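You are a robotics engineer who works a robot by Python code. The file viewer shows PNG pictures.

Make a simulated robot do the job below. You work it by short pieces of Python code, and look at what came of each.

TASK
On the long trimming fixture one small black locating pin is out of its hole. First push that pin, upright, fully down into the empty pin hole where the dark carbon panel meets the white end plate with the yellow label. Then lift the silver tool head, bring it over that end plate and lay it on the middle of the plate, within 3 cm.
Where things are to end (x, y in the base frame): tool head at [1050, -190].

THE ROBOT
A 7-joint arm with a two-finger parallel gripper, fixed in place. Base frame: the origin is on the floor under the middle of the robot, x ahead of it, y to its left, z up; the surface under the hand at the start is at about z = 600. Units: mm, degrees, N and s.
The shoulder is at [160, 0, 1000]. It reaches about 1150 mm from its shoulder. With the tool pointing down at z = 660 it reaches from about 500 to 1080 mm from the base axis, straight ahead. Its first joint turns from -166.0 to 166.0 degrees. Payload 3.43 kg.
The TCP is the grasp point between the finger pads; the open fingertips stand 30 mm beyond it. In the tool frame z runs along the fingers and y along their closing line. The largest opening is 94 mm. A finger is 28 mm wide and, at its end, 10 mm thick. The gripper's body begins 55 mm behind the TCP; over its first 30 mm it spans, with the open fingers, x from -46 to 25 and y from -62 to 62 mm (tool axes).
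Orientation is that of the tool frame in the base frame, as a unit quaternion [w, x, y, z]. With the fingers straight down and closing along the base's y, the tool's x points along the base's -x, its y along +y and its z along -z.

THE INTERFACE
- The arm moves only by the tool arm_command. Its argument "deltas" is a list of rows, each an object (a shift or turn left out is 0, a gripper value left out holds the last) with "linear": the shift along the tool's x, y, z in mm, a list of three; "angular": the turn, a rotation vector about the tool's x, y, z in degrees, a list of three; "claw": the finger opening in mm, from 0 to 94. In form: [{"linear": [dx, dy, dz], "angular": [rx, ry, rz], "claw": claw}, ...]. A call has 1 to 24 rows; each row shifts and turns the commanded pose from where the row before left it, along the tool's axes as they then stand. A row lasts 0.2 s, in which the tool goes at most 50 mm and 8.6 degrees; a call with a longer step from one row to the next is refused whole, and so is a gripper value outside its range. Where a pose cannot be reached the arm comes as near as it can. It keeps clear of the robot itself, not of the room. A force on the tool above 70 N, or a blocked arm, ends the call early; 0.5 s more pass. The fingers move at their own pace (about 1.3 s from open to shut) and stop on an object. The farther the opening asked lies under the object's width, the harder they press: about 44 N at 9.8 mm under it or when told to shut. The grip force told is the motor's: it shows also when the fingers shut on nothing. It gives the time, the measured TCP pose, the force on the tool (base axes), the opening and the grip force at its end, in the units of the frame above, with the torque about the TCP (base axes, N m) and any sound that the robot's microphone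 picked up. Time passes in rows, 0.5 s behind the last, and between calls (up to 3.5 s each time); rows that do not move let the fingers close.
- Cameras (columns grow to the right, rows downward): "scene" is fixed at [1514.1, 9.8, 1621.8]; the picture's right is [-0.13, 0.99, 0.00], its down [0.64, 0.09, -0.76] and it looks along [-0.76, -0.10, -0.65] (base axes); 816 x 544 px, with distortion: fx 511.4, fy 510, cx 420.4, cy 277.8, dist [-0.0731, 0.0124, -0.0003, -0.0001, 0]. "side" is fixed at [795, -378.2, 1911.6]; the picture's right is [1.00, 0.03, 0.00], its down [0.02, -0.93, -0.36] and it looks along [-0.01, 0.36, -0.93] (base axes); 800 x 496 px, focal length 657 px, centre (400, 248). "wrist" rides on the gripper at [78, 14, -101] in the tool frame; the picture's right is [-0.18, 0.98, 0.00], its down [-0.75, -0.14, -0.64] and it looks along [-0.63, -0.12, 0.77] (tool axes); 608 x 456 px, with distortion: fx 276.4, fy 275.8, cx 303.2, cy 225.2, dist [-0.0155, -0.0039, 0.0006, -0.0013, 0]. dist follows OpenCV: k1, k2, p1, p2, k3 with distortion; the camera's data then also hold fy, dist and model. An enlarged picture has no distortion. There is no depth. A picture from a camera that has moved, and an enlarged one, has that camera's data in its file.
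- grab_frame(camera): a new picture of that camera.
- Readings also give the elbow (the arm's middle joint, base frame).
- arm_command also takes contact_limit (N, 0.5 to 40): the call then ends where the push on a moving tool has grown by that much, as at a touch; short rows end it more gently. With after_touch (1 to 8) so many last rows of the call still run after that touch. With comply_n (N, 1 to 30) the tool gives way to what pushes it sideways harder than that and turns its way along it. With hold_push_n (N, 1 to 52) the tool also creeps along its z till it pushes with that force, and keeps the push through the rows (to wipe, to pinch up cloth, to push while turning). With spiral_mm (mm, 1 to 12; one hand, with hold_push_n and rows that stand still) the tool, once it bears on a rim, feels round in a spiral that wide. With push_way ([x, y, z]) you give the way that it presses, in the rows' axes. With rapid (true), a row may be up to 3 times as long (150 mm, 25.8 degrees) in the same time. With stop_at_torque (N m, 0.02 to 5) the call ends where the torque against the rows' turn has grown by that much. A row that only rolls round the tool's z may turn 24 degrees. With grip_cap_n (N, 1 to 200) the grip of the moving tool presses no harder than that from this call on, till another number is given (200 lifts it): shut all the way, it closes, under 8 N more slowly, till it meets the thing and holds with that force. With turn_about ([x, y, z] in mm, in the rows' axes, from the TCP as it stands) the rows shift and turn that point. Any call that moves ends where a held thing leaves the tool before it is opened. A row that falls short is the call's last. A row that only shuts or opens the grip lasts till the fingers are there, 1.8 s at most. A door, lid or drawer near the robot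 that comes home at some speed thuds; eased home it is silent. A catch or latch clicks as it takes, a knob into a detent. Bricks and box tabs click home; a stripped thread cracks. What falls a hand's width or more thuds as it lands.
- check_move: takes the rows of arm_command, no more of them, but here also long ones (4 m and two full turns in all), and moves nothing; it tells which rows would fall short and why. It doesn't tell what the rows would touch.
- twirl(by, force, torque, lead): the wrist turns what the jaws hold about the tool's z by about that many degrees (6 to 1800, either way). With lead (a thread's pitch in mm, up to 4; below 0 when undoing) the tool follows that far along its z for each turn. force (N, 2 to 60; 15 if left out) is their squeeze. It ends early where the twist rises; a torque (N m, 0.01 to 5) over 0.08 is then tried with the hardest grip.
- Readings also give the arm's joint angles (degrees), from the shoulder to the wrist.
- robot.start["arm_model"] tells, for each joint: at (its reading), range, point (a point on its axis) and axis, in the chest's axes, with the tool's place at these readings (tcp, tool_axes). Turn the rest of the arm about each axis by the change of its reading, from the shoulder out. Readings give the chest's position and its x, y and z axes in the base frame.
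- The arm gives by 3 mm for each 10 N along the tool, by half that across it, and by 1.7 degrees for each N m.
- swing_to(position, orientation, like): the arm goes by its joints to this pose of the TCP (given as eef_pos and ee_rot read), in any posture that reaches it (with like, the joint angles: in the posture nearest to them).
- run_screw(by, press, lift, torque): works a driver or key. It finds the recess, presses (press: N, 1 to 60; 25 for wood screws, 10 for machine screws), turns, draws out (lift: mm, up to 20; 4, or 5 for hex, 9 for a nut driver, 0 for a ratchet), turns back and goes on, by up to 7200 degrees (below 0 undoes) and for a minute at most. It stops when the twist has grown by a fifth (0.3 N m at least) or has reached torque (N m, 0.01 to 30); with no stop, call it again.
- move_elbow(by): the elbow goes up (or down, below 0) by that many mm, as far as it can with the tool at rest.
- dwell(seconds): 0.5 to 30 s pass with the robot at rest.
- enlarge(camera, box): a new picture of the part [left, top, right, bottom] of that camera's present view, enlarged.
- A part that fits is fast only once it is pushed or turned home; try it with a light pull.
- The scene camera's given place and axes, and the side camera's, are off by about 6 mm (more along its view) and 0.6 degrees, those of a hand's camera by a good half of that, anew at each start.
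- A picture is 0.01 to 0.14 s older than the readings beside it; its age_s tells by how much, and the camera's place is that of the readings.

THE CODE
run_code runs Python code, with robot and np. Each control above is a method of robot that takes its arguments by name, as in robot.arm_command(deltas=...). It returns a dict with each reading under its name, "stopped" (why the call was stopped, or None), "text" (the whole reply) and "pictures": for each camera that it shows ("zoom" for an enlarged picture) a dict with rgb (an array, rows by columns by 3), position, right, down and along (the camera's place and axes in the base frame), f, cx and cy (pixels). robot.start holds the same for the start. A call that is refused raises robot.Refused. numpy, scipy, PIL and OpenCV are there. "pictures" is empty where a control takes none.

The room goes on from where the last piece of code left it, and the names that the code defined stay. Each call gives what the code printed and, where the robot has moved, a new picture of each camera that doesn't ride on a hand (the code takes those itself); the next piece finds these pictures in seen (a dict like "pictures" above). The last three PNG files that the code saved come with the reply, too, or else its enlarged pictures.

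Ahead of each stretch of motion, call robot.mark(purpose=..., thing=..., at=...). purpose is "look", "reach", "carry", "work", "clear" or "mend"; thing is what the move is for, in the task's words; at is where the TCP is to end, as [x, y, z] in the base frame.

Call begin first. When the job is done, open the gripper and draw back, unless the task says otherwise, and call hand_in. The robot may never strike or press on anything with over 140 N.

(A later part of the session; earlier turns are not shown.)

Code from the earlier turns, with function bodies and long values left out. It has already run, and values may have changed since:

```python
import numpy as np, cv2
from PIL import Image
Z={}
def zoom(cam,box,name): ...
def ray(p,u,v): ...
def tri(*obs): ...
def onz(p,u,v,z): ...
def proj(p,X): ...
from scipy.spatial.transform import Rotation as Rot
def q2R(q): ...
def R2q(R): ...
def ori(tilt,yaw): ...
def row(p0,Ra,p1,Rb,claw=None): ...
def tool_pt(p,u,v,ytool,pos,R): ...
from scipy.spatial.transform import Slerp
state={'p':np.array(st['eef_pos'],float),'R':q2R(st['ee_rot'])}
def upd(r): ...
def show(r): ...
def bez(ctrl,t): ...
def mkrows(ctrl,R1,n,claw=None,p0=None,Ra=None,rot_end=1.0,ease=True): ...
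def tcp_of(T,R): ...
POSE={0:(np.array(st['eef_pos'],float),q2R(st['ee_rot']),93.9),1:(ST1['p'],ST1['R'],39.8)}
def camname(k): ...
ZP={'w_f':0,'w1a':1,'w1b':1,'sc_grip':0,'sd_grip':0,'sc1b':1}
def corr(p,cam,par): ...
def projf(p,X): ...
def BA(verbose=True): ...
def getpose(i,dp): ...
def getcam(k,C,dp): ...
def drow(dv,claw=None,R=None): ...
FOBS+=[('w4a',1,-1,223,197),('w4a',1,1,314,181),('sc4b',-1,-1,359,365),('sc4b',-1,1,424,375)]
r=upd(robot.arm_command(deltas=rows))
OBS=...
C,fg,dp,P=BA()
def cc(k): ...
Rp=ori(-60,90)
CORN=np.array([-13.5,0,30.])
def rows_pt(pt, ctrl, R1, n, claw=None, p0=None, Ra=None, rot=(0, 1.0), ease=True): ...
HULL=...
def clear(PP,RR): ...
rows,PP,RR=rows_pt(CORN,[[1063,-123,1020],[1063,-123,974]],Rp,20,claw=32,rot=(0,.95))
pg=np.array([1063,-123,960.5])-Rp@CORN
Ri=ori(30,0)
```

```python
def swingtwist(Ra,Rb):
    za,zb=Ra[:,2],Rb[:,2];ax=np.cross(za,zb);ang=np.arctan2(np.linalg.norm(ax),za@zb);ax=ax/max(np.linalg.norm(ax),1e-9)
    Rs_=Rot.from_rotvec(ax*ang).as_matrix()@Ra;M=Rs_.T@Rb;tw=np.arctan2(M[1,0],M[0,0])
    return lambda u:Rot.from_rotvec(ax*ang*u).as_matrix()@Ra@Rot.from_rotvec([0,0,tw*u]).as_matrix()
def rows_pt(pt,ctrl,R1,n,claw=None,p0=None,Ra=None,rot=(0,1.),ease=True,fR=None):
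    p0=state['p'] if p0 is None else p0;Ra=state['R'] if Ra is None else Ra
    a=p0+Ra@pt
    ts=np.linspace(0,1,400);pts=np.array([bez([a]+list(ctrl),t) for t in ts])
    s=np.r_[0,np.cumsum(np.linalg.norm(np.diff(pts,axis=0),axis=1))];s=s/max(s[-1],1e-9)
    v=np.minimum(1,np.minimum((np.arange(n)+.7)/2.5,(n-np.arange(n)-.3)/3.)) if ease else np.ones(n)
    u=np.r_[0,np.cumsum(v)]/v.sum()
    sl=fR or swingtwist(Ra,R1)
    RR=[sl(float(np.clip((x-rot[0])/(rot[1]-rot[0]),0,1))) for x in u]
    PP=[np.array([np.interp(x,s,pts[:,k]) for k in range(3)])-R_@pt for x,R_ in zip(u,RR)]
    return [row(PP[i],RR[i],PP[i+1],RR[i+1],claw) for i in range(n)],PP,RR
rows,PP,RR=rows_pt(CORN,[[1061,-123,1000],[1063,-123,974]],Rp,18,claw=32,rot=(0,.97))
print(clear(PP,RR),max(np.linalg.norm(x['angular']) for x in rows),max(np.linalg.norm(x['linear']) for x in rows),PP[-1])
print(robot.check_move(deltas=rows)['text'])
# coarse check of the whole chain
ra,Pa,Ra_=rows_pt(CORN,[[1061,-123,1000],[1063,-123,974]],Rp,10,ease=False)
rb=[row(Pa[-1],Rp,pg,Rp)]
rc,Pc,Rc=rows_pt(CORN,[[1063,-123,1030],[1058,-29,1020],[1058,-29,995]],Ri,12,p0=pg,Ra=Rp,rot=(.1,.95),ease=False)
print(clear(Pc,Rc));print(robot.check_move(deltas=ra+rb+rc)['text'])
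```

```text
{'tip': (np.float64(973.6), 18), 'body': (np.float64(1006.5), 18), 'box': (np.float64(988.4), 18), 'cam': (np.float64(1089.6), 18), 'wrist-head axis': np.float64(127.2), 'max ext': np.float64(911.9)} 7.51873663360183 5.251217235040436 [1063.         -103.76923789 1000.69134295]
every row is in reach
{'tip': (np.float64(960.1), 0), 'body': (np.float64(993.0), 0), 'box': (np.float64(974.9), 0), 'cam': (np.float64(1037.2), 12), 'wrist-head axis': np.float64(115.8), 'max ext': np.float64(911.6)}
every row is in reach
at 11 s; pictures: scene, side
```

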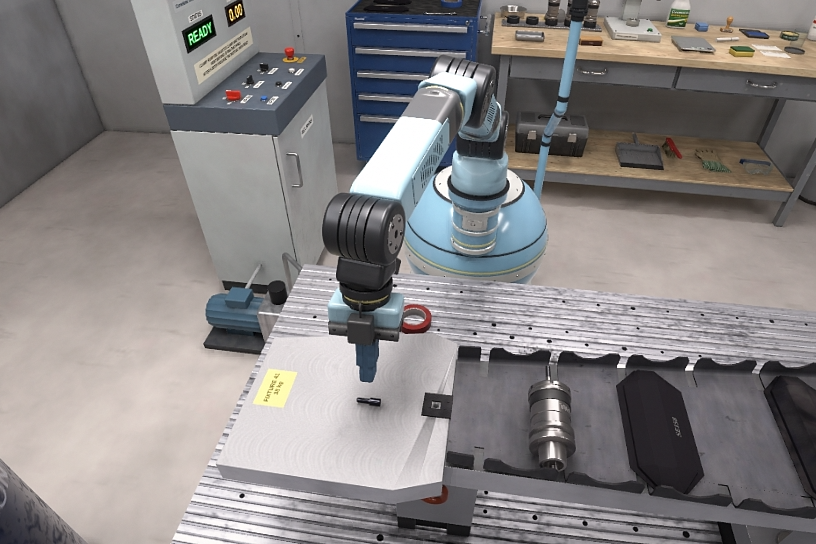

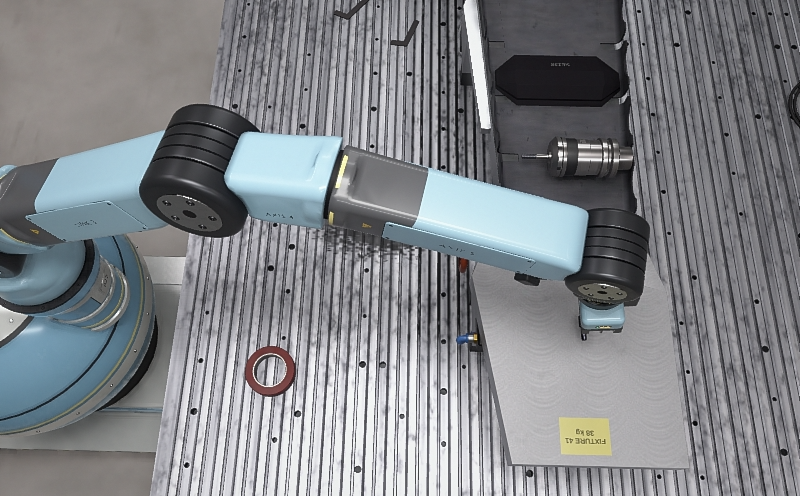

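```python
robot.mark(purpose='mend',thing='black locating pin',at=[float(x) for x in pg])
r=upd(robot.arm_command(deltas=rows));show(r);print(r['elbow'])
POSE[6]=(state['p'].copy(),state['R'].copy(),r['finger_gap'])
zoom('wrist',[215,105,395,255],'w6a');ZP['w6a']=6
zoom('scene',[345,365,415,425],'sc6b');ZP['sc6b']=6
zoom('side',[550,290,625,352],'sd6b');ZP['sd6b']=6
```

```text
{'time_s': 15.3, 'eef_pos': [1064.2, -104.0, 1000.2], 'ee_rot': [-0.355, -0.611, 0.612, -0.354], 'force': [0.3, -0.4, 0.0], 'ft_torque': [-0.02, 0.03, 0.03], 'finger_gap': 32.0, 'finger_force': 0.0, 'joint angles': [-11.9, 65.7, -22.6, 40.3, -40.3, 80.9, -79.6], 'stopped': None}
[625.6, 80.8, 1168.5]
w6a (454, 608, 3) {'position': array([1049.1,  -56.2, 1117.3]), 'right': array([-0.9824,  0.0929, -0.1616]), 'down': array([ 0.1431,  0.9315, -0.3344]), 'along': array([ 0.1194, -0.3517, -0.9284]), 'f': 830.6, 'cx': 297.9, 'cy': 364.4, 'age_s': 0.048}
sc6b (542, 816, 3) {'position': array([1514.1,    9.8, 1621.8]), 'right': array([-0.1323,  0.9912,  0.    ]), 'down': array([ 0.6413,  0.0856, -0.7625]), 'along': array([-0.7558, -0.1009, -0.647 ]), 'f': 4529.7, 'cx': 768.2, 'cy': -776.2, 'age_s': 0.037}
sd6b (496, 800, 3) {'position': array([ 795. , -378.2, 1911.6]), 'right': array([0.9997, 0.025 , 0.    ]), 'down': array([ 0.0233, -0.9308, -0.3648]), 'along': array([-0.0091,  0.3647, -0.9311]), 'f': 5255.3, 'cx': -1100.0, 'cy': -336.0, 'age_s': 0.034}
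at 15 s; pictures: scene, side, w6a.png, sc6b.png, sd6b.png
```

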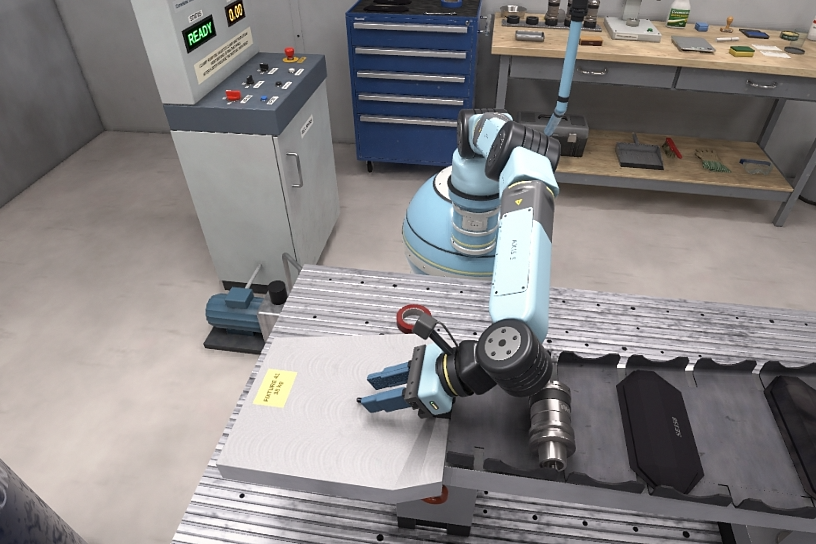

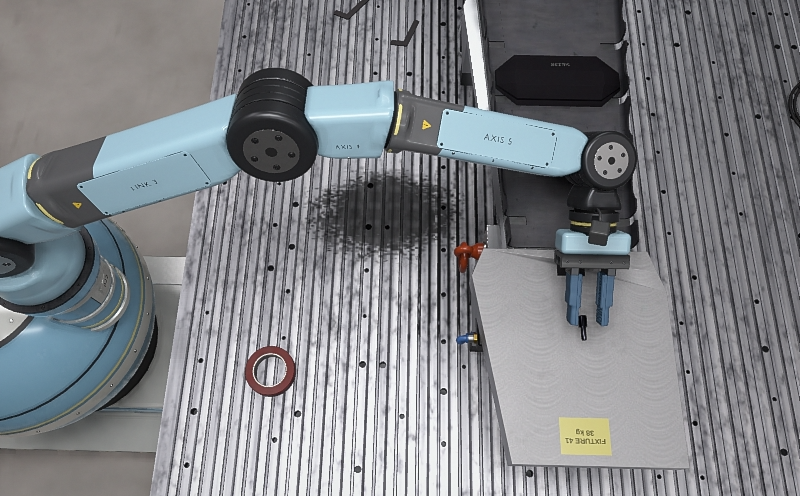

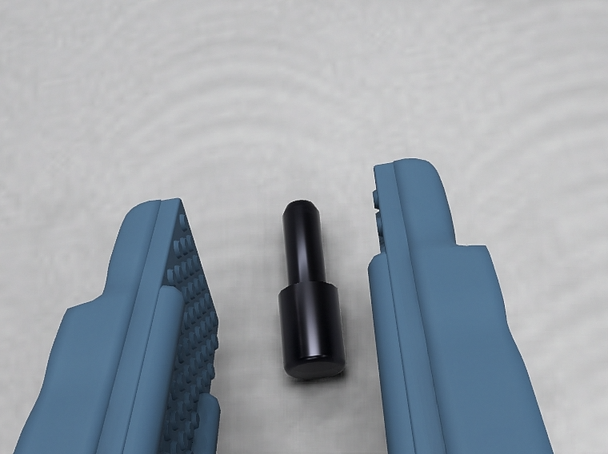

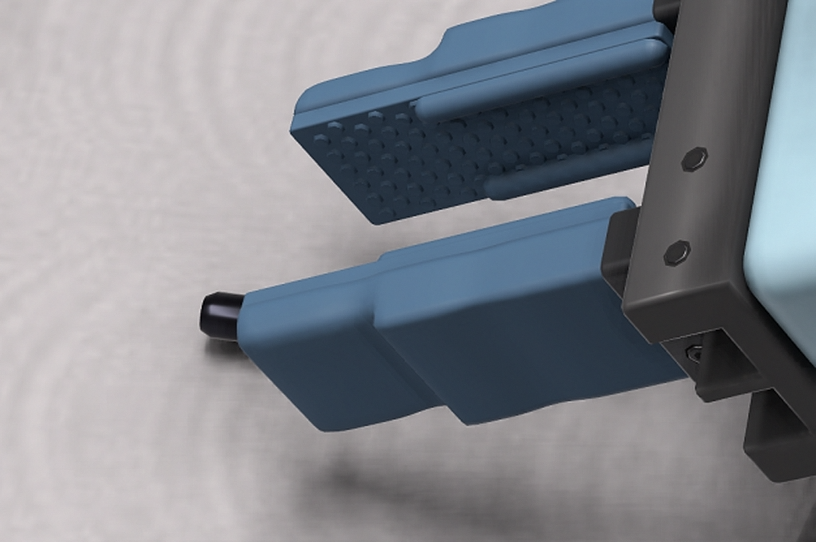

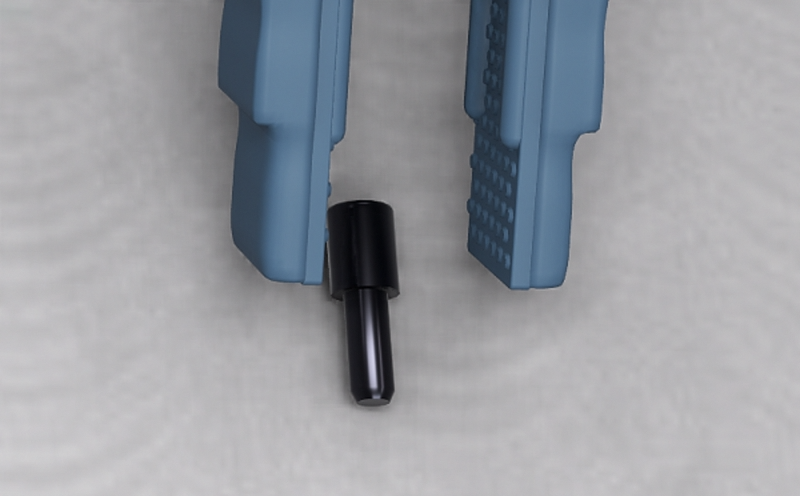

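```python
OBS+=[('sd6b','ltip',373,402),('sc5p','ltip',250,254),('sd5p','ltip',364,374),('w5a','ltip',163,139),('w6a','ltip',300,208),
 ('w6a','ltop',315,366),('sc5p','ltop',590,295),('w5a','ltop',361,105)]
FOBS+=[('sc6b',1,1,290,131),('sc6b',-1,1,374,225),('sd6b',1,1,322,284),('sd6b',1,-1,511,289),('sd6b',-1,-1,468,250),('w6a',1,-1,180,198),('w6a',1,1,374,166)]
C,fg,dp,P=BA()
pp,RR6=getpose(6,dp);print('corner',pp+RR6@CORN,RR6.round(4))
```

```text
cost 15.033653030859208 fg [13.46501399 29.91335221  0.83747477]
pose 0 [ 0.29  0.38  0.36  0.01 -0.   -0.01] [ 471.3  -85.8 1277.7]
pose 1 [ 1.27 -0.34  0.31 -0.06 -0.05 -0.02] [1060.4 -245.7 1072.6]
pose 2 [-0.72 -0.14 -0.4  -0.01 -0.01  0.02] [1065.  -251.2 1020.5]
pose 4 [-0.34 -0.11 -0.17 -0.    0.02  0.05] [1066.6 -249.5 1016.3]
pose 5 [ 0.05  0.22 -0.51 -0.01  0.01  0.02] [1056.4 -128.4 1055.6]
pose 6 [-0.62  0.27  0.43  0.01  0.01 -0.  ] [1063.6 -103.7 1000.6]
scene [-1.47 -0.12 -0.3  -0.6  -0.07 -0.34]
side [ 0.54  1.57 -0.94 -0.08  0.2   0.15]
wrist [ 1.91 -2.26  1.16 -0.05  0.04 -0.25]
b1 [1031.4  -48.7  961.6]
b2 [1073.5  -48.6  962.4]
b3 [1031.9   -4.1  962.6]
b4 [1073.7   -4.1  963.1]
b5 [1059.4  -48.7  962.4]
b6 [1046.   -48.6  962.5]
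hole [1052.6  -28.9  960. ]
la [1020.1 -260.5  959.8]
lb [1090.  -260.5  959.9]
lc [1020.1 -310.5  959.7]
ld [1089.9 -310.6  959.6]
ltip [1063.  -150.   965.8]
ltop [1063.3 -113.4  966.2]
pin [1072.4 -249.6  996.1]
tip [980.1 138.7 994.6]
obs [('w6a', 'ltop', [0.4, 2.2])]
fobs [('sc1b', [-0.9, 0.9]), ('sc1b', [0.0, -1.6]), ('sc1b', [0.4, 0.8]), ('w1a', [0.1, 0.1]), ('w1a', [-0.3, -0.1]), ('w_f', [-0.0, -0.2]), ('w_f', [0.0, -0.1]), ('w_f', [-0.7, 0.5]), ('w_f', [-0.3, -1.9]), ('sc_grip', [-0.6, 0.3]), ('sc_grip', [0.3, 0.5]), ('sd_grip', [-0.9, 0.8]), ('sd_grip', [0.1, -0.5]), ('w3a', [-0.1, -0.3]), ('w3a', [1.1, -0.3]), ('w3a', [-1.2, -1.3]), ('sc3b', [-0.2, 0.7]), ('sc3b', [0.3, -0.2]), ('sc3b', [0.6, -0.6]), ('w4a', [1.1, -0.6]), ('w4a', [-0.2, 0.3]), ('sc4b', [-0.8, 1.0]), ('sc4b', [-0.2, -1.0]), ('sc6b', [0.7, 1.8]), ('sc6b', [0.8, 0.4]), ('sd6b', [-0.2, -0.3]), ('sd6b', [-0.5, -0.8]), ('sd6b', [-0.6, -0.7]), ('w6a', [0.2, -0.2]), ('w6a', [-0.1, -0.7])]
corner [1063.52210378 -123.05594068  974.00625437] [[-4.000e-04 -1.000e+00 -2.100e-03]
 [-4.970e-01  2.000e-03 -8.677e-01]
 [ 8.677e-01  7.000e-04 -4.970e-01]]
at 15 s; pictures: none, as the robot has not moved
```

```python
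dv=np.array([-0.4,0,-13.7])
rows=[drow(dv*f,24) for f in (.3,.33,.22,.15)]
r=upd(robot.arm_command(deltas=rows,contact_limit=3));show(r)
POSE[7]=(state['p'].copy(),state['R'].copy(),r['finger_gap'])
print(state['p']+state['R']@CORN)
zoom('wrist',[215,105,395,255],'w7a');ZP['w7a']=7
zoom('scene',[345,365,415,425],'sc7b');ZP['sc7b']=7
zoom('side',[550,290,625,352],'sd7b');ZP['sd7b']=7
```

```text
{'time_s': 16.5, 'eef_pos': [1062.7, -103.3, 987.5], 'ee_rot': [-0.355, -0.611, 0.612, -0.354], 'force': [0.3, 1.4, 2.2], 'ft_torque': [-0.03, 0.03, -0.01], 'finger_gap': 23.9, 'finger_force': 0.0, 'joint angles': [-12.1, 66.0, -22.6, 41.7, -40.3, 80.0, -78.4], 'stopped': None}
[1062.64893846 -122.62545041  960.87718348]
w7a (454, 608, 3) {'position': array([1047.6,  -55.5, 1103.3]), 'right': array([-0.9826,  0.0938, -0.1606]), 'down': array([ 0.1437,  0.9309, -0.3357]), 'along': array([ 0.118 , -0.3529, -0.9282]), 'f': 830.6, 'cx': 297.9, 'cy': 364.4, 'age_s': 0.044}
sc7b (542, 816, 3) {'position': array([1514.1,    9.8, 1621.8]), 'right': array([-0.1323,  0.9912,  0.    ]), 'down': array([ 0.6413,  0.0856, -0.7625]), 'along': array([-0.7558, -0.1009, -0.647 ]), 'f': 4529.7, 'cx': 768.2, 'cy': -776.2, 'age_s': 0.033}
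sd7b (496, 800, 3) {'position': array([ 795. , -378.2, 1911.6]), 'right': array([0.9997, 0.025 , 0.    ]), 'down': array([ 0.0233, -0.9308, -0.3648]), 'along': array([-0.0091,  0.3647, -0.9311]), 'f': 5255.3, 'cx': -1100.0, 'cy': -336.0, 'age_s': 0.03}
at 17 s; pictures: scene, side, w7a.png, sc7b.png, sd7b.png
```

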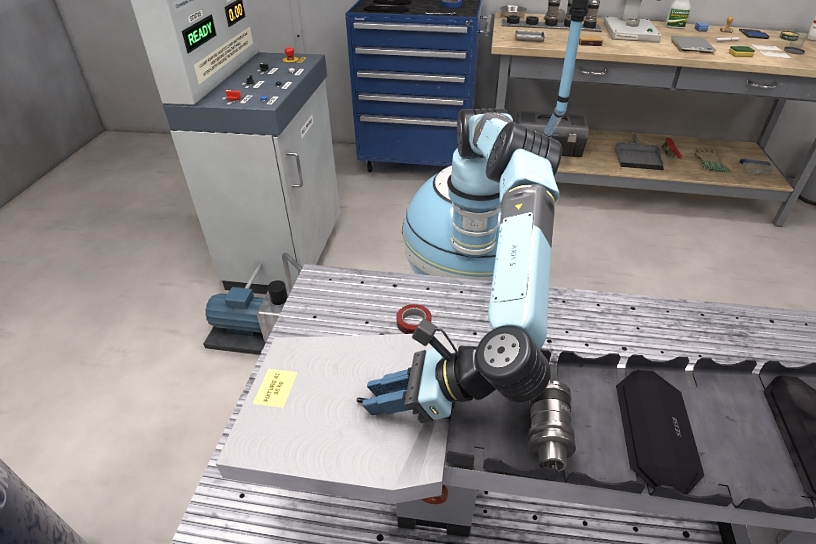

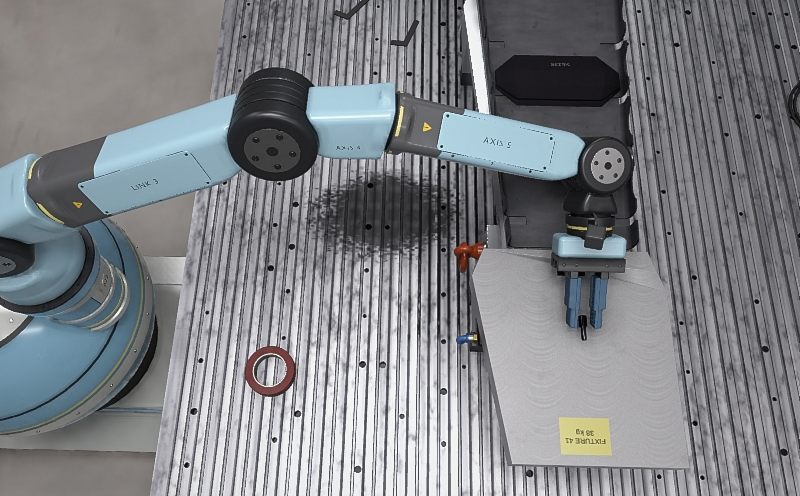

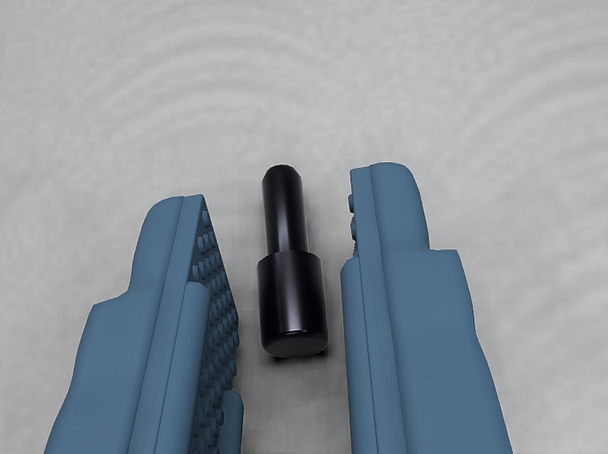

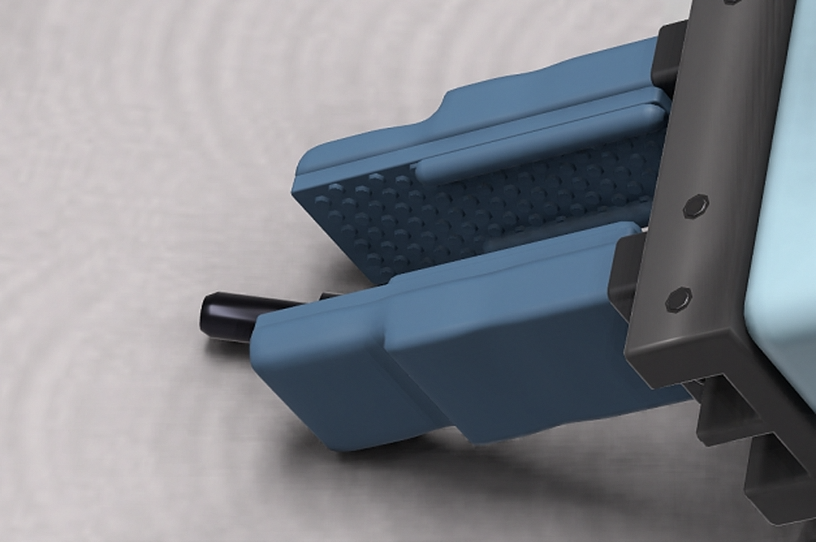

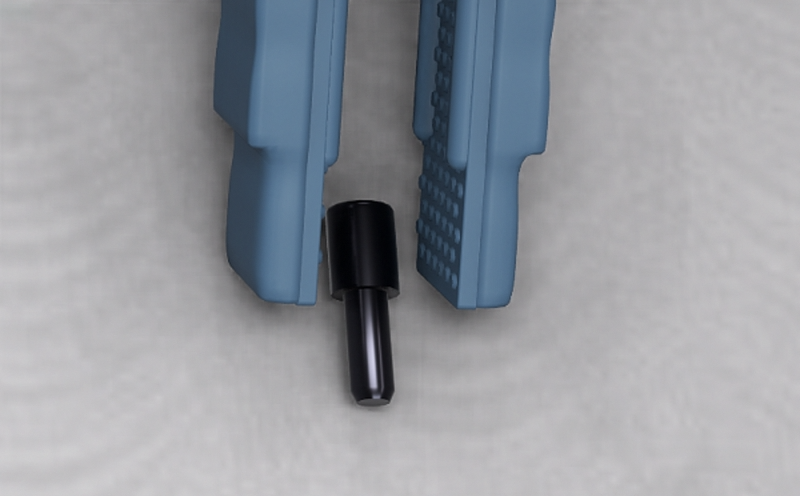

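```python
r=upd(robot.arm_command(deltas=[{'claw':0}],grip_cap_n=22));show(r)
POSE[8]=(state['p'].copy(),state['R'].copy(),r['finger_gap'])
zoom('wrist',[215,105,395,255],'w8a');ZP['w8a']=8
zoom('scene',[345,365,415,425],'sc8b');ZP['sc8b']=8
zoom('side',[550,290,625,352],'sd8b');ZP['sd8b']=8
```

```text
{'time_s': 17.9, 'eef_pos': [1063.5, -103.5, 987.2], 'ee_rot': [-0.355, -0.612, 0.613, -0.351], 'force': [0.1, -0.7, 1.4], 'ft_torque': [-0.04, -0.01, 0.0], 'finger_gap': 11.2, 'finger_force': 19.3, 'joint angles': [-12.0, 66.1, -22.4, 41.2, -40.2, 80.2, -78.8], 'stopped': None}
w8a (454, 608, 3) {'position': array([1048.2,  -55.9, 1103.9]), 'right': array([-0.9833,  0.0927, -0.1568]), 'down': array([ 0.1408,  0.9331, -0.3311]), 'along': array([ 0.1157, -0.3476, -0.9305]), 'f': 830.6, 'cx': 297.9, 'cy': 364.4, 'age_s': 0.039}
sc8b (542, 816, 3) {'position': array([1514.1,    9.8, 1621.8]), 'right': array([-0.1323,  0.9912,  0.    ]), 'down': array([ 0.6413,  0.0856, -0.7625]), 'along': array([-0.7558, -0.1009, -0.647 ]), 'f': 4529.7, 'cx': 768.2, 'cy': -776.2, 'age_s': 0.028}
sd8b (496, 800, 3) {'position': array([ 795. , -378.2, 1911.6]), 'right': array([0.9997, 0.025 , 0.    ]), 'down': array([ 0.0233, -0.9308, -0.3648]), 'along': array([-0.0091,  0.3647, -0.9311]), 'f': 5255.3, 'cx': -1100.0, 'cy': -336.0, 'age_s': 0.025}
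at 18 s; pictures: scene, side, w8a.png, sc8b.png, sd8b.png
```

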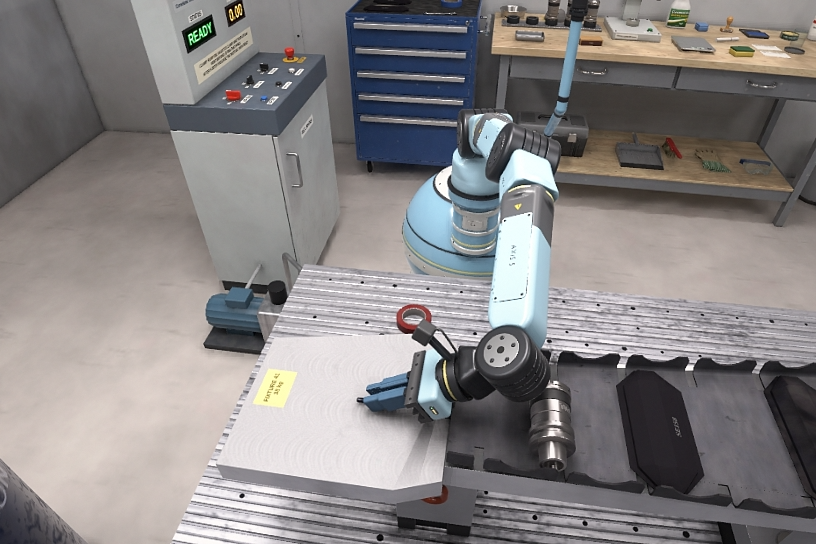

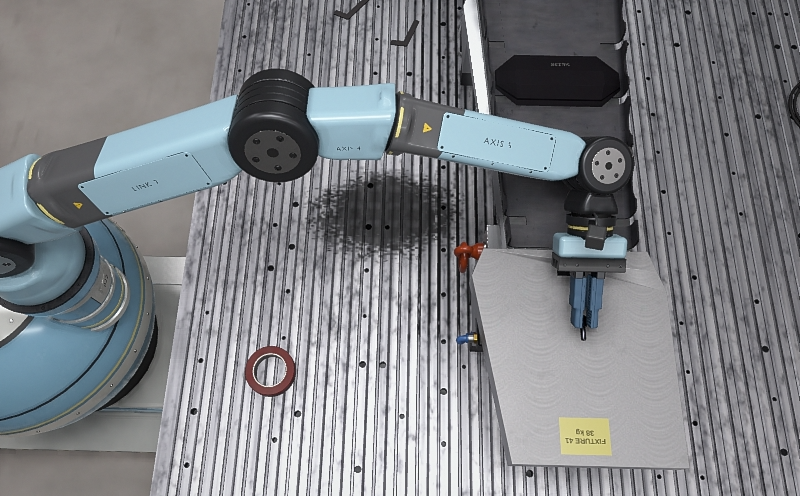

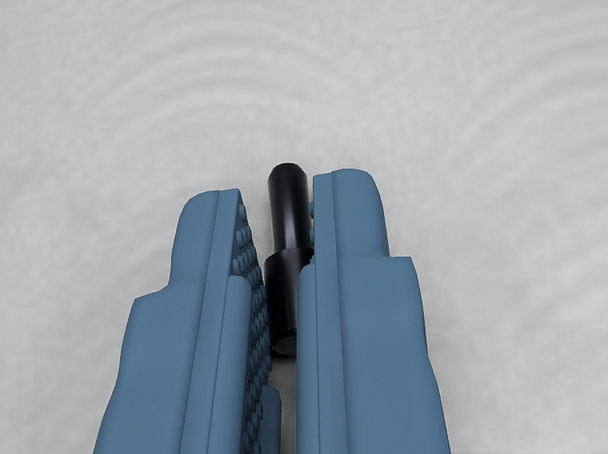

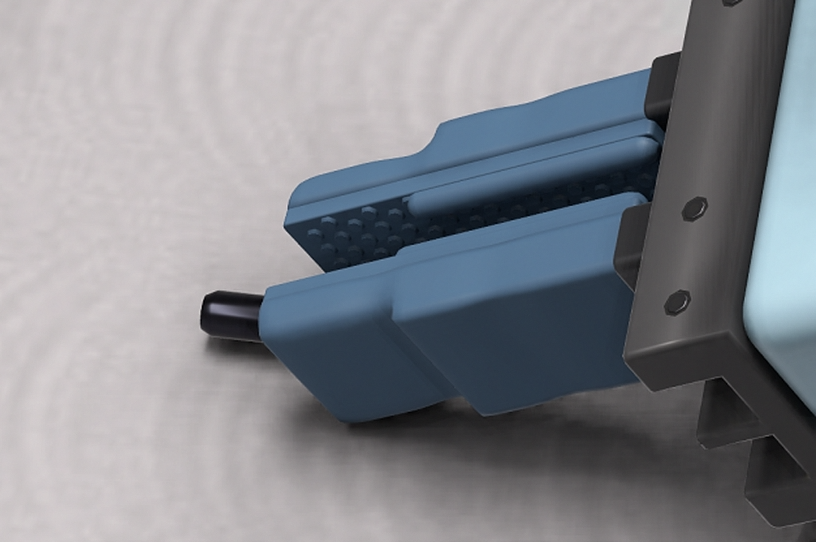

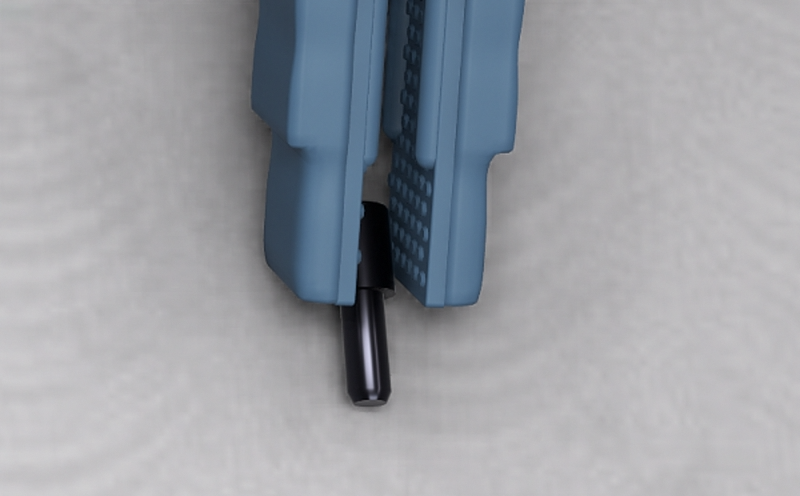

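```python
r=upd(robot.dwell(seconds=2));show(r)
zoom('wrist',[215,105,395,255],'w8c');ZP['w8c']=8
PT=np.array([4.7,0,50.9])
HULL['pin']=[list(PT)]
Ri=ori(29.8,0)
hole=P['hole']
rows,PP,RR=rows_pt(PT,[[1063,-150,1010],[1054,-70,1005],[hole[0],hole[1],1000],[hole[0],hole[1],971]],Ri,24,rot=(.08,.9))
print(clear(PP,RR),max(np.linalg.norm(x['angular']) for x in rows),max(np.linalg.norm(x['linear']) for x in rows),PP[-1])
for p_,R_ in zip(PP,RR):print((p_+R_@PT).round(1),(p_+R_@CORN)[2].round(1),(p_+R_@np.array([-46,0,-55]))[2].round(1),(p_-205*R_[:,2]).round(0))
print(robot.check_move(deltas=rows)['text'])
```

```text
{'time_s': 19.9, 'eef_pos': [1063.4, -103.5, 987.2], 'ee_rot': [-0.355, -0.612, 0.613, -0.351], 'force': [0.3, -0.2, 2.0], 'ft_torque': [-0.02, -0.04, 0.01], 'finger_gap': 11.2, 'finger_force': 19.3, 'joint angles': [-12.0, 66.1, -22.4, 41.2, -40.1, 80.2, -78.8], 'stopped': None}
w8c (454, 608, 3) {'position': array([1048.3,  -55.9, 1103.9]), 'right': array([-0.9833,  0.0929, -0.1563]), 'down': array([ 0.1408,  0.9331, -0.3312]), 'along': array([ 0.1151, -0.3477, -0.9305]), 'f': 830.6, 'cx': 297.9, 'cy': 364.4, 'age_s': 0.033}
{'tip': (np.float64(959.9), 0), 'body': (np.float64(992.9), 0), 'box': (np.float64(974.9), 0), 'cam': (np.float64(1040.9), 24), 'pin': (np.float64(965.7), 0), 'wrist-head axis': np.float64(116.0), 'max ext': np.float64(912.7)} 7.047589837367125 8.725280060596521 [1031.42914179  -28.86122233 1017.50503919]
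[1063.1 -149.9  965.7] 960.5 975.0 [1065.   74. 1090.]
[1063.1 -149.8  967.7] 962.4 976.9 [1065.   74. 1092.]
[1063.  -149.2  972.4] 967.2 981.7 [1064.   75. 1097.]
[1062.7 -146.6  979. ] 974.0 989.6 [1062.   76. 1106.]
[1062.3 -142.5  984.6] 981.2 1001.8 [1053.   73. 1123.]
[1061.7 -137.1  989.1] 987.6 1013.3 [1044.   70. 1138.]
[1061.  -131.   992.5] 993.1 1024.3 [1035.   67. 1152.]
[1060.4 -124.6  995.2] 997.9 1034.9 [1026.   64. 1165.]
[1059.7 -117.9  997.2] 1002.2 1045.0 [1017.   60. 1176.]
[1059.  -111.   998.6] 1006.1 1054.7 [1009.   56. 1186.]
[1058.4 -104.1  999.6] 1009.6 1063.9 [1000.   51. 1195.]
[1057.7  -97.1 1000.3] 1012.7 1072.6 [ 992.   45. 1202.]
[1057.1  -90.1 1000.5] 1015.3 1080.7 [ 984.   39. 1209.]
[1056.5  -83.1 1000.5] 1017.6 1088.1 [ 976.   32. 1214.]
[1055.9  -76.2 1000.1] 1019.4 1094.5 [ 968.   25. 1218.]
[1055.3  -69.2  999.3] 1020.6 1099.9 [ 961.   17. 1221.]
[1054.8  -62.3  998.2] 1021.3 1104.1 [ 955.    9. 1223.]
[1054.3  -55.5  996.6] 1021.2 1106.9 [9.480e+02 1.000e+00 1.223e+03]
[1053.8  -48.8  994.4] 1020.2 1108.1 [ 942.   -8. 1221.]
[1053.4  -42.4  991.5] 1018.1 1107.4 [ 937.  -18. 1218.]
[1053.   -36.6  987.6] 1014.7 1104.6 [ 932.  -28. 1213.]
[1052.8  -32.   982.4] 1009.5 1099.5 [ 930.  -32. 1207.]
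[1052.7  -29.5  976.6] 1003.8 1093.7 [ 930.  -30. 1201.]
[1052.6  -28.9  972.6] 999.8 1089.7 [ 930.  -29. 1197.]
[1052.6  -28.9  971. ] 998.2 1088.1 [ 930.  -29. 1195.]
every row is in reach
at 20 s; pictures: scene, side, w8c.png
```

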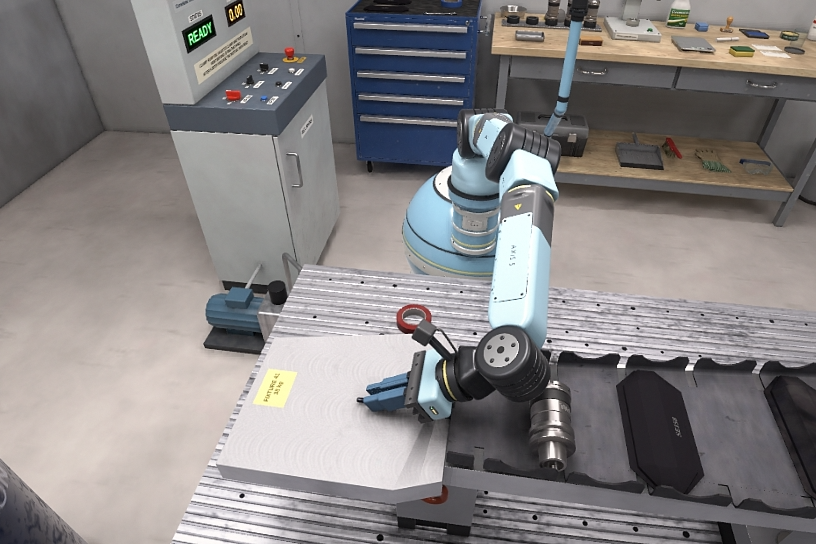

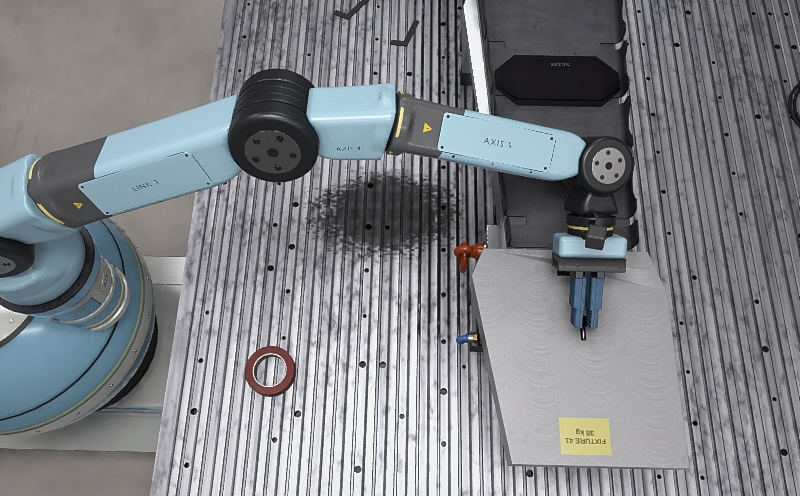

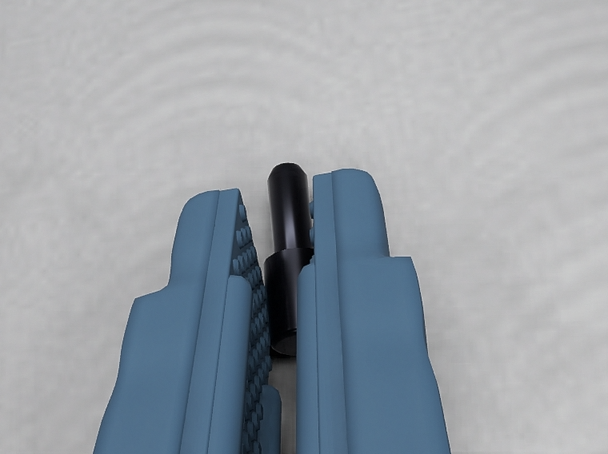

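```python
rows,PP,RR=rows_pt(PT,[[1063,-150,995],[1054,-70,985],[hole[0],hole[1],988],[hole[0],hole[1],970]],Ri,24,rot=(.07,.92))
print(clear(PP,RR));c=robot.check_move(deltas=rows);print(c['text'])
if 'every row' in c['text']:
    robot.mark(purpose='carry',thing='black locating pin',at=[float(x) for x in PP[-1]-[0,0,10]])
    r=upd(robot.arm_command(deltas=rows));show(r)
    POSE[9]=(state['p'].copy(),state['R'].copy(),r['finger_gap'])
    zoom('wrist',[235,105,375,225],'w9a');ZP['w9a']=9
    zoom('scene',[405,365,470,425],'sc9b');ZP['sc9b']=9
    zoom('side',[535,225,610,287],'sd9b');ZP['sd9b']=9
```

```text
{'tip': (np.float64(959.9), 0), 'body': (np.float64(992.9), 0), 'box': (np.float64(974.9), 0), 'cam': (np.float64(1039.9), 24), 'pin': (np.float64(965.7), 0), 'wrist-head axis': np.float64(116.0), 'max ext': np.float64(912.5)}
every row is in reach
{'time_s': 25.0, 'eef_pos': [1029.0, -28.7, 1015.2], 'ee_rot': [0.262, -0.004, 0.965, -0.001], 'force': [-0.7, 0.6, -0.6], 'ft_torque': [0.02, 0.04, 0.03], 'finger_gap': 11.2, 'finger_force': 19.6, 'joint angles': [-1.5, 39.9, -6.0, 77.0, 9.1, 33.2, -8.8], 'stopped': None}
w9a (454, 608, 3) {'position': array([ 910.8,  -15.9, 1062.4]), 'right': array([0.154 , 0.9839, 0.0905]), 'down': array([ 0.328 , -0.1372,  0.9346]), 'along': array([ 0.9321, -0.1143, -0.3439]), 'f': 1037.7, 'cx': 296.5, 'cy': 454.9, 'age_s': 0.049}
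sc9b (542, 816, 3) {'position': array([1514.1,    9.8, 1621.8]), 'right': array([-0.1323,  0.9912,  0.    ]), 'down': array([ 0.6413,  0.0856, -0.7625]), 'along': array([-0.7558, -0.1009, -0.647 ]), 'f': 4542.7, 'cx': 254.8, 'cy': -778.5, 'age_s': 0.038}
sd9b (496, 800, 3) {'position': array([ 795. , -378.2, 1911.6]), 'right': array([0.9997, 0.025 , 0.    ]), 'down': array([ 0.0233, -0.9308, -0.3648]), 'along': array([-0.0091,  0.3647, -0.9311]), 'f': 5255.3, 'cx': -980.0, 'cy': 184.0, 'age_s': 0.035}
at 25 s; pictures: scene, side, w9a.png, sc9b.png, sd9b.png
```

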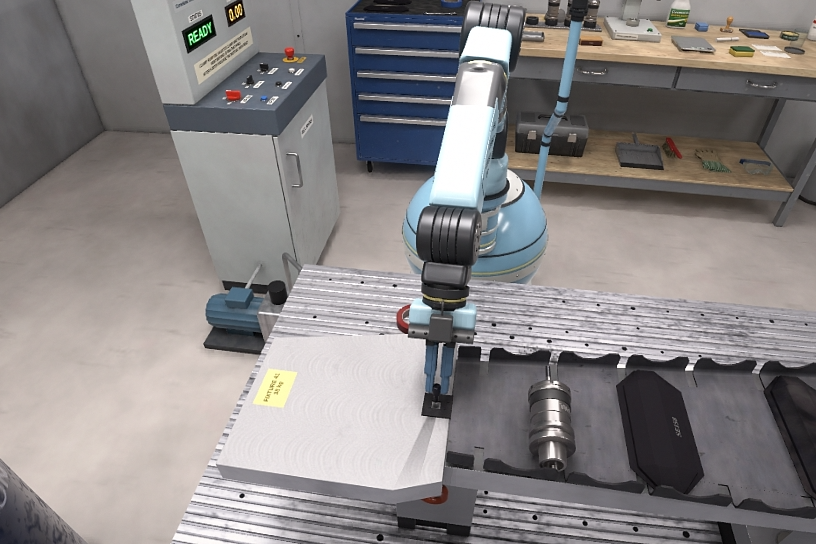

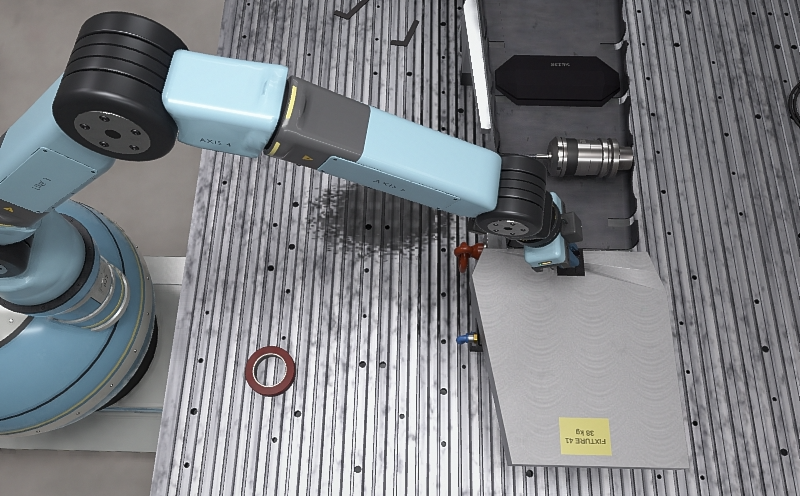

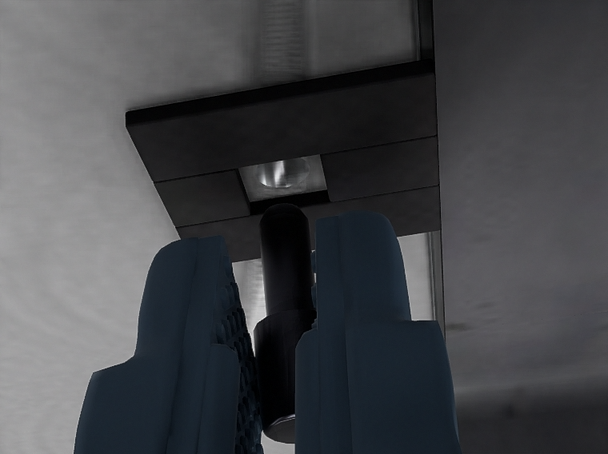

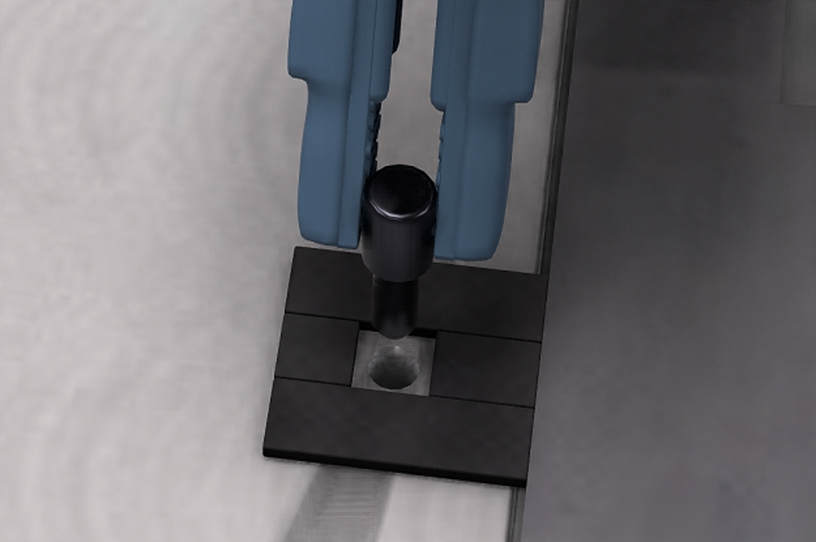

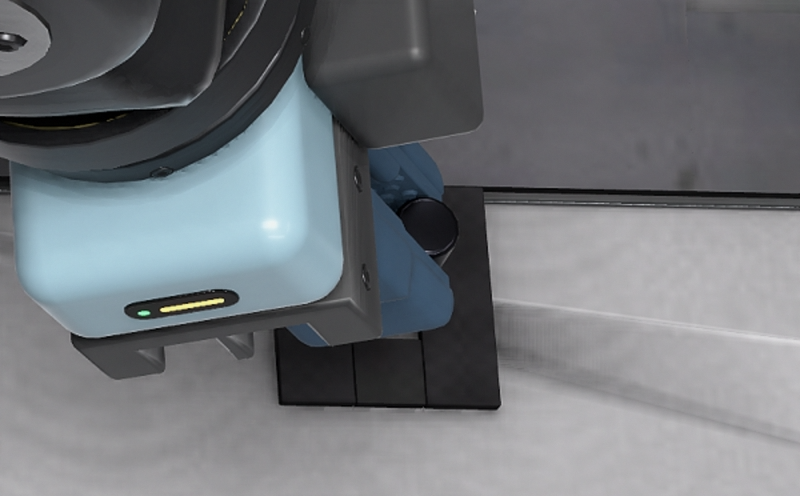

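```python
def bright(k,g=0.5,scale=1.6):
    a=(255*(Z[k]['rgb']/255.)**g).astype(np.uint8);return cv2.resize(a,None,fx=scale,fy=scale,interpolation=cv2.INTER_CUBIC)
zoom('wrist',[265,135,335,195],'w9b');ZP['w9b']=9
zoom('scene',[420,380,456,412],'sc9c');ZP['sc9c']=9
OBS+=[('w9a','b1',127,125),('w9a','b6',154,182),('w9a','b5',176,227),('sd9b','b1',281,402),('sd9b','b2',500,405),('sd9b','b4',483,187),
('w9a','s1',238,168),('sc_hole','s1',346,236),('sd_hole','s1',374,279),('w9a','s2',321,154),('sc_hole','s2',413,243),('sd_hole','s2',371,220),
('sc9b','htop',400,191),('sd9b','htop',429,226)]
FOBS+=[('w9a',1,-1,222,236),('w9a',1,1,316,219),('sc9b',-1,-1,356,246),('sc9b',-1,1,436,257)]
C,fg,dp,P=BA()
pp,RR9=getpose(9,dp);print('tip by model',pp+RR9@PT,'axis',RR9@np.array([.497,0,.868]))
Image.fromarray(bright('w9b',.45,1.3)).save('a.png');Image.fromarray(bright('sc9c',.5,1)).save('b.png');Image.fromarray(bright('w9a',.5,1.3)).save('c.png')
```

```text
w9b (454, 608, 3) {'position': array([ 910.8,  -15.9, 1062.4]), 'right': array([0.154 , 0.9839, 0.0905]), 'down': array([ 0.328 , -0.1372,  0.9346]), 'along': array([ 0.9321, -0.1143, -0.3439]), 'f': 2079.9, 'cx': 327.7, 'cy': 682.1, 'age_s': 0.049}
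sc9c (542, 816, 3) {'position': array([1514.1,    9.8, 1621.8]), 'right': array([-0.1323,  0.9912,  0.    ]), 'down': array([ 0.6413,  0.0856, -0.7625]), 'along': array([-0.7558, -0.1009, -0.647 ]), 'f': 7396.7, 'cx': 152.3, 'cy': -1451.1, 'age_s': 0.038}
cost 20.31397819515895 fg [13.47255324 29.88662657  0.88397997]
pose 0 [ 0.17  0.49  0.45  0.01 -0.   -0.01] [ 471.2  -85.7 1277.8]
pose 1 [ 1.32 -0.29  0.26 -0.06 -0.06 -0.01] [1060.4 -245.7 1072.6]
pose 2 [-0.64 -0.07 -0.44 -0.   -0.01  0.02] [1065.1 -251.2 1020.5]
pose 4 [-0.25 -0.05 -0.21 -0.    0.02  0.05] [1066.6 -249.4 1016.3]
pose 5 [ 0.23  0.36 -0.58 -0.01  0.01 -0.  ] [1056.5 -128.2 1055.5]
pose 6 [-0.55  0.34  0.39  0.01  0.01 -0.  ] [1063.7 -103.7 1000.6]
pose 7 [-0.  0.  0.  0.  0. -0.] [1062.7 -103.3  987.5]
pose 8 [ 0.  0.  0. -0.  0. -0.] [1063.5 -103.5  987.2]
pose 9 [-0.35 -0.48  0.12 -0.03 -0.01 -0.  ] [1028.6  -29.2 1015.3]
scene [-1.6  -0.27 -0.74 -0.61 -0.05 -0.35]
side [ 0.63  1.72 -1.35 -0.06  0.2   0.15]
wrist [ 1.9  -2.33  1.03 -0.09  0.03 -0.24]
b1 [1031.7  -48.6  962.1]
b2 [1073.6  -48.4  962.4]
b3 [1032.    -3.9  962.6]
b4 [1073.7   -3.9  963.1]
b5 [1059.4  -48.6  962.4]
b6 [1046.1  -48.5  962.5]
hole [1052.7  -28.7  960. ]
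htop [1050.5  -29.  1006.2]
la [1020.2 -260.5  959.8]
lb [1090.1 -260.4  959.8]
lc [1020.1 -310.5  959.6]
ld [1089.9 -310.5  959.5]
ltip [1063.1 -149.9  965.8]
ltop [1063.4 -113.3  966.2]
pin [1072.5 -249.5  996. ]
s1 [1046.   -35.4  962.4]
s2 [1046.   -22.   962.5]
tip [980.1 138.9 994.7]
obs [('w6a', 'ltop', [0.4, 2.1])]
fobs [('sc1b', [-0.9, 0.9]), ('sc1b', [-0.0, -1.6]), ('sc1b', [0.8, 0.8]), ('w1a', [0.0, 0.3]), ('w1a', [-0.0, -0.1]), ('w_f', [0.0, -0.1]), ('w_f', [0.1, -0.1]), ('w_f', [-0.5, 0.5]), ('w_f', [-0.2, -1.9]), ('sc_grip', [-0.8, 0.3]), ('sc_grip', [0.3, 0.5]), ('sd_grip', [-0.9, 0.8]), ('sd_grip', [0.2, -0.4]), ('w3a', [-0.2, -0.1]), ('w3a', [1.6, -0.2]), ('w3a', [-1.2, -1.2]), ('sc3b', [-0.3, 0.7]), ('sc3b', [0.2, -0.2]), ('sc3b', [1.0, -0.5]), ('w4a', [0.9, -0.4]), ('w4a', [0.3, 0.4]), ('sc4b', [-0.9, 1.0]), ('sc4b', [0.1, -1.0]), ('sc6b', [0.7, 1.7]), ('sc6b', [0.8, 0.3]), ('sd6b', [-0.6, -0.2]), ('sd6b', [-0.4, -0.8]), ('sd6b', [-0.5, -0.6]), ('w6a', [0.2, 0.0]), ('w6a', [0.2, -0.7]), ('w9a', [0.6, -1.3]), ('w9a', [-0.3, 0.0]), ('sc9b', [0.1, 0.9]), ('sc9b', [-2.7, -1.3])]
tip by model [1050.34636095  -29.23460442  969.03390906] axis [ 0.01047933 -0.00448616 -1.00015152]
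at 25 s; pictures: a.png, b.png, c.png
```

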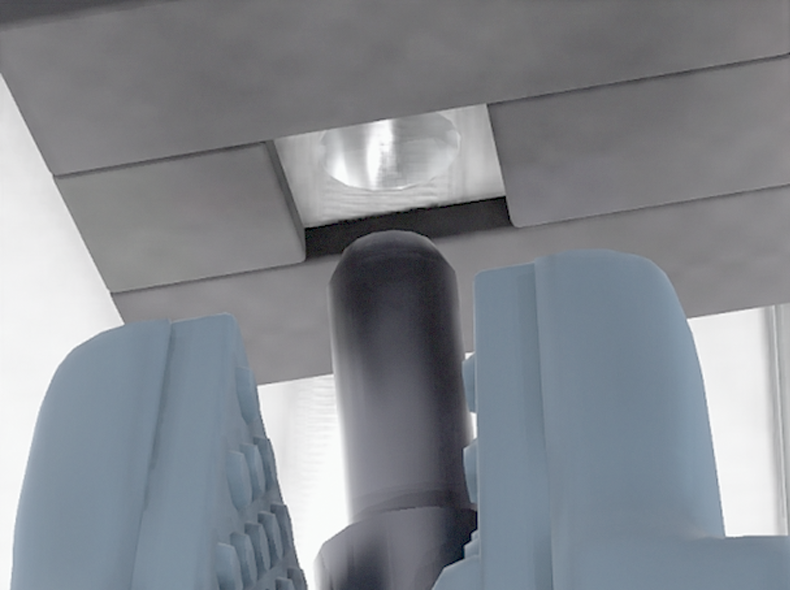

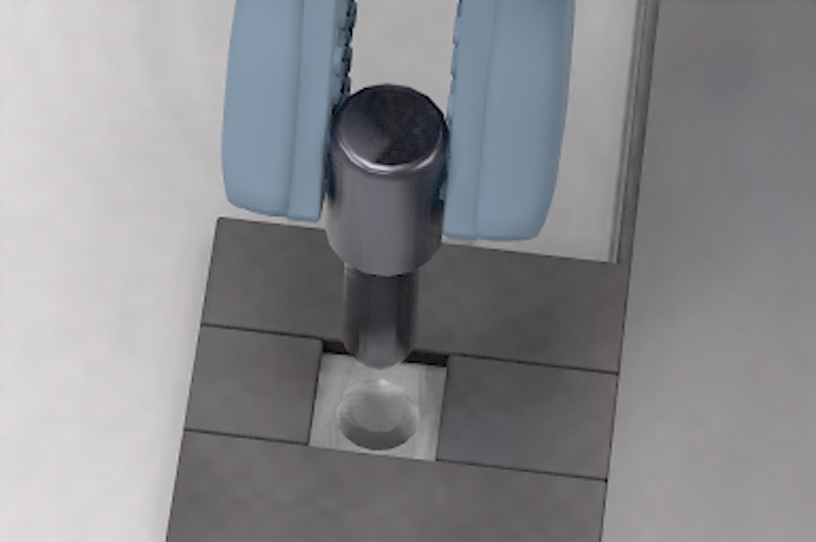

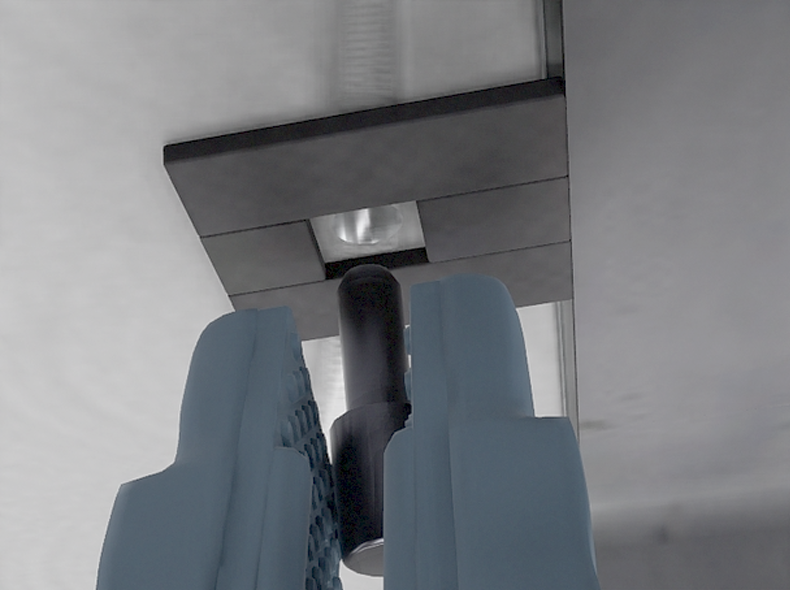

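```python
def overlay(k,tip,top,name,g=.5,scale=1.3,extra=True):
    im=bright(k,g,scale).copy();p=cc(k);tip=np.array(tip,float);a=np.array(top,float)-tip;L=np.linalg.norm(a);a/=L
    e1=np.cross(a,[0,1,0]);e1/=np.linalg.norm(e1);e2=np.cross(a,e1);th=np.linspace(0,2*np.pi,40)
    def ring(c,r_,col,e1=e1,e2=e2):
        pts=np.array([(projf(p,c+r_*(np.cos(t)*e1+np.sin(t)*e2))[0]+.5)*scale-.5 for t in th]);cv2.polylines(im,[(pts*16).astype(np.int32)],True,col,1,cv2.LINE_AA,4)
    for h,r_ in((0,2.8),(2.4,4.1),(20,6.25),(L-.7,6.25)):ring(tip+a*h,r_,(255,0,0))
    if extra:ring(P['hole'],4.5,(0,255,0),np.array([1.,0,0]),np.array([0,1.,0]))
    Image.fromarray(im).save(name)
t=tri((cc('sc9c'),380,347),(cc('w9b'),300,197));print(t)
overlay('w9b',t[0],P['htop'],'a.png');overlay('sc9c',t[0],P['htop'],'b.png',scale=1.)
```

```text
(array([1050.5,  -29.1,  968.8]), [0.2, 0.2])
at 25 s; pictures: a.png, b.png
```

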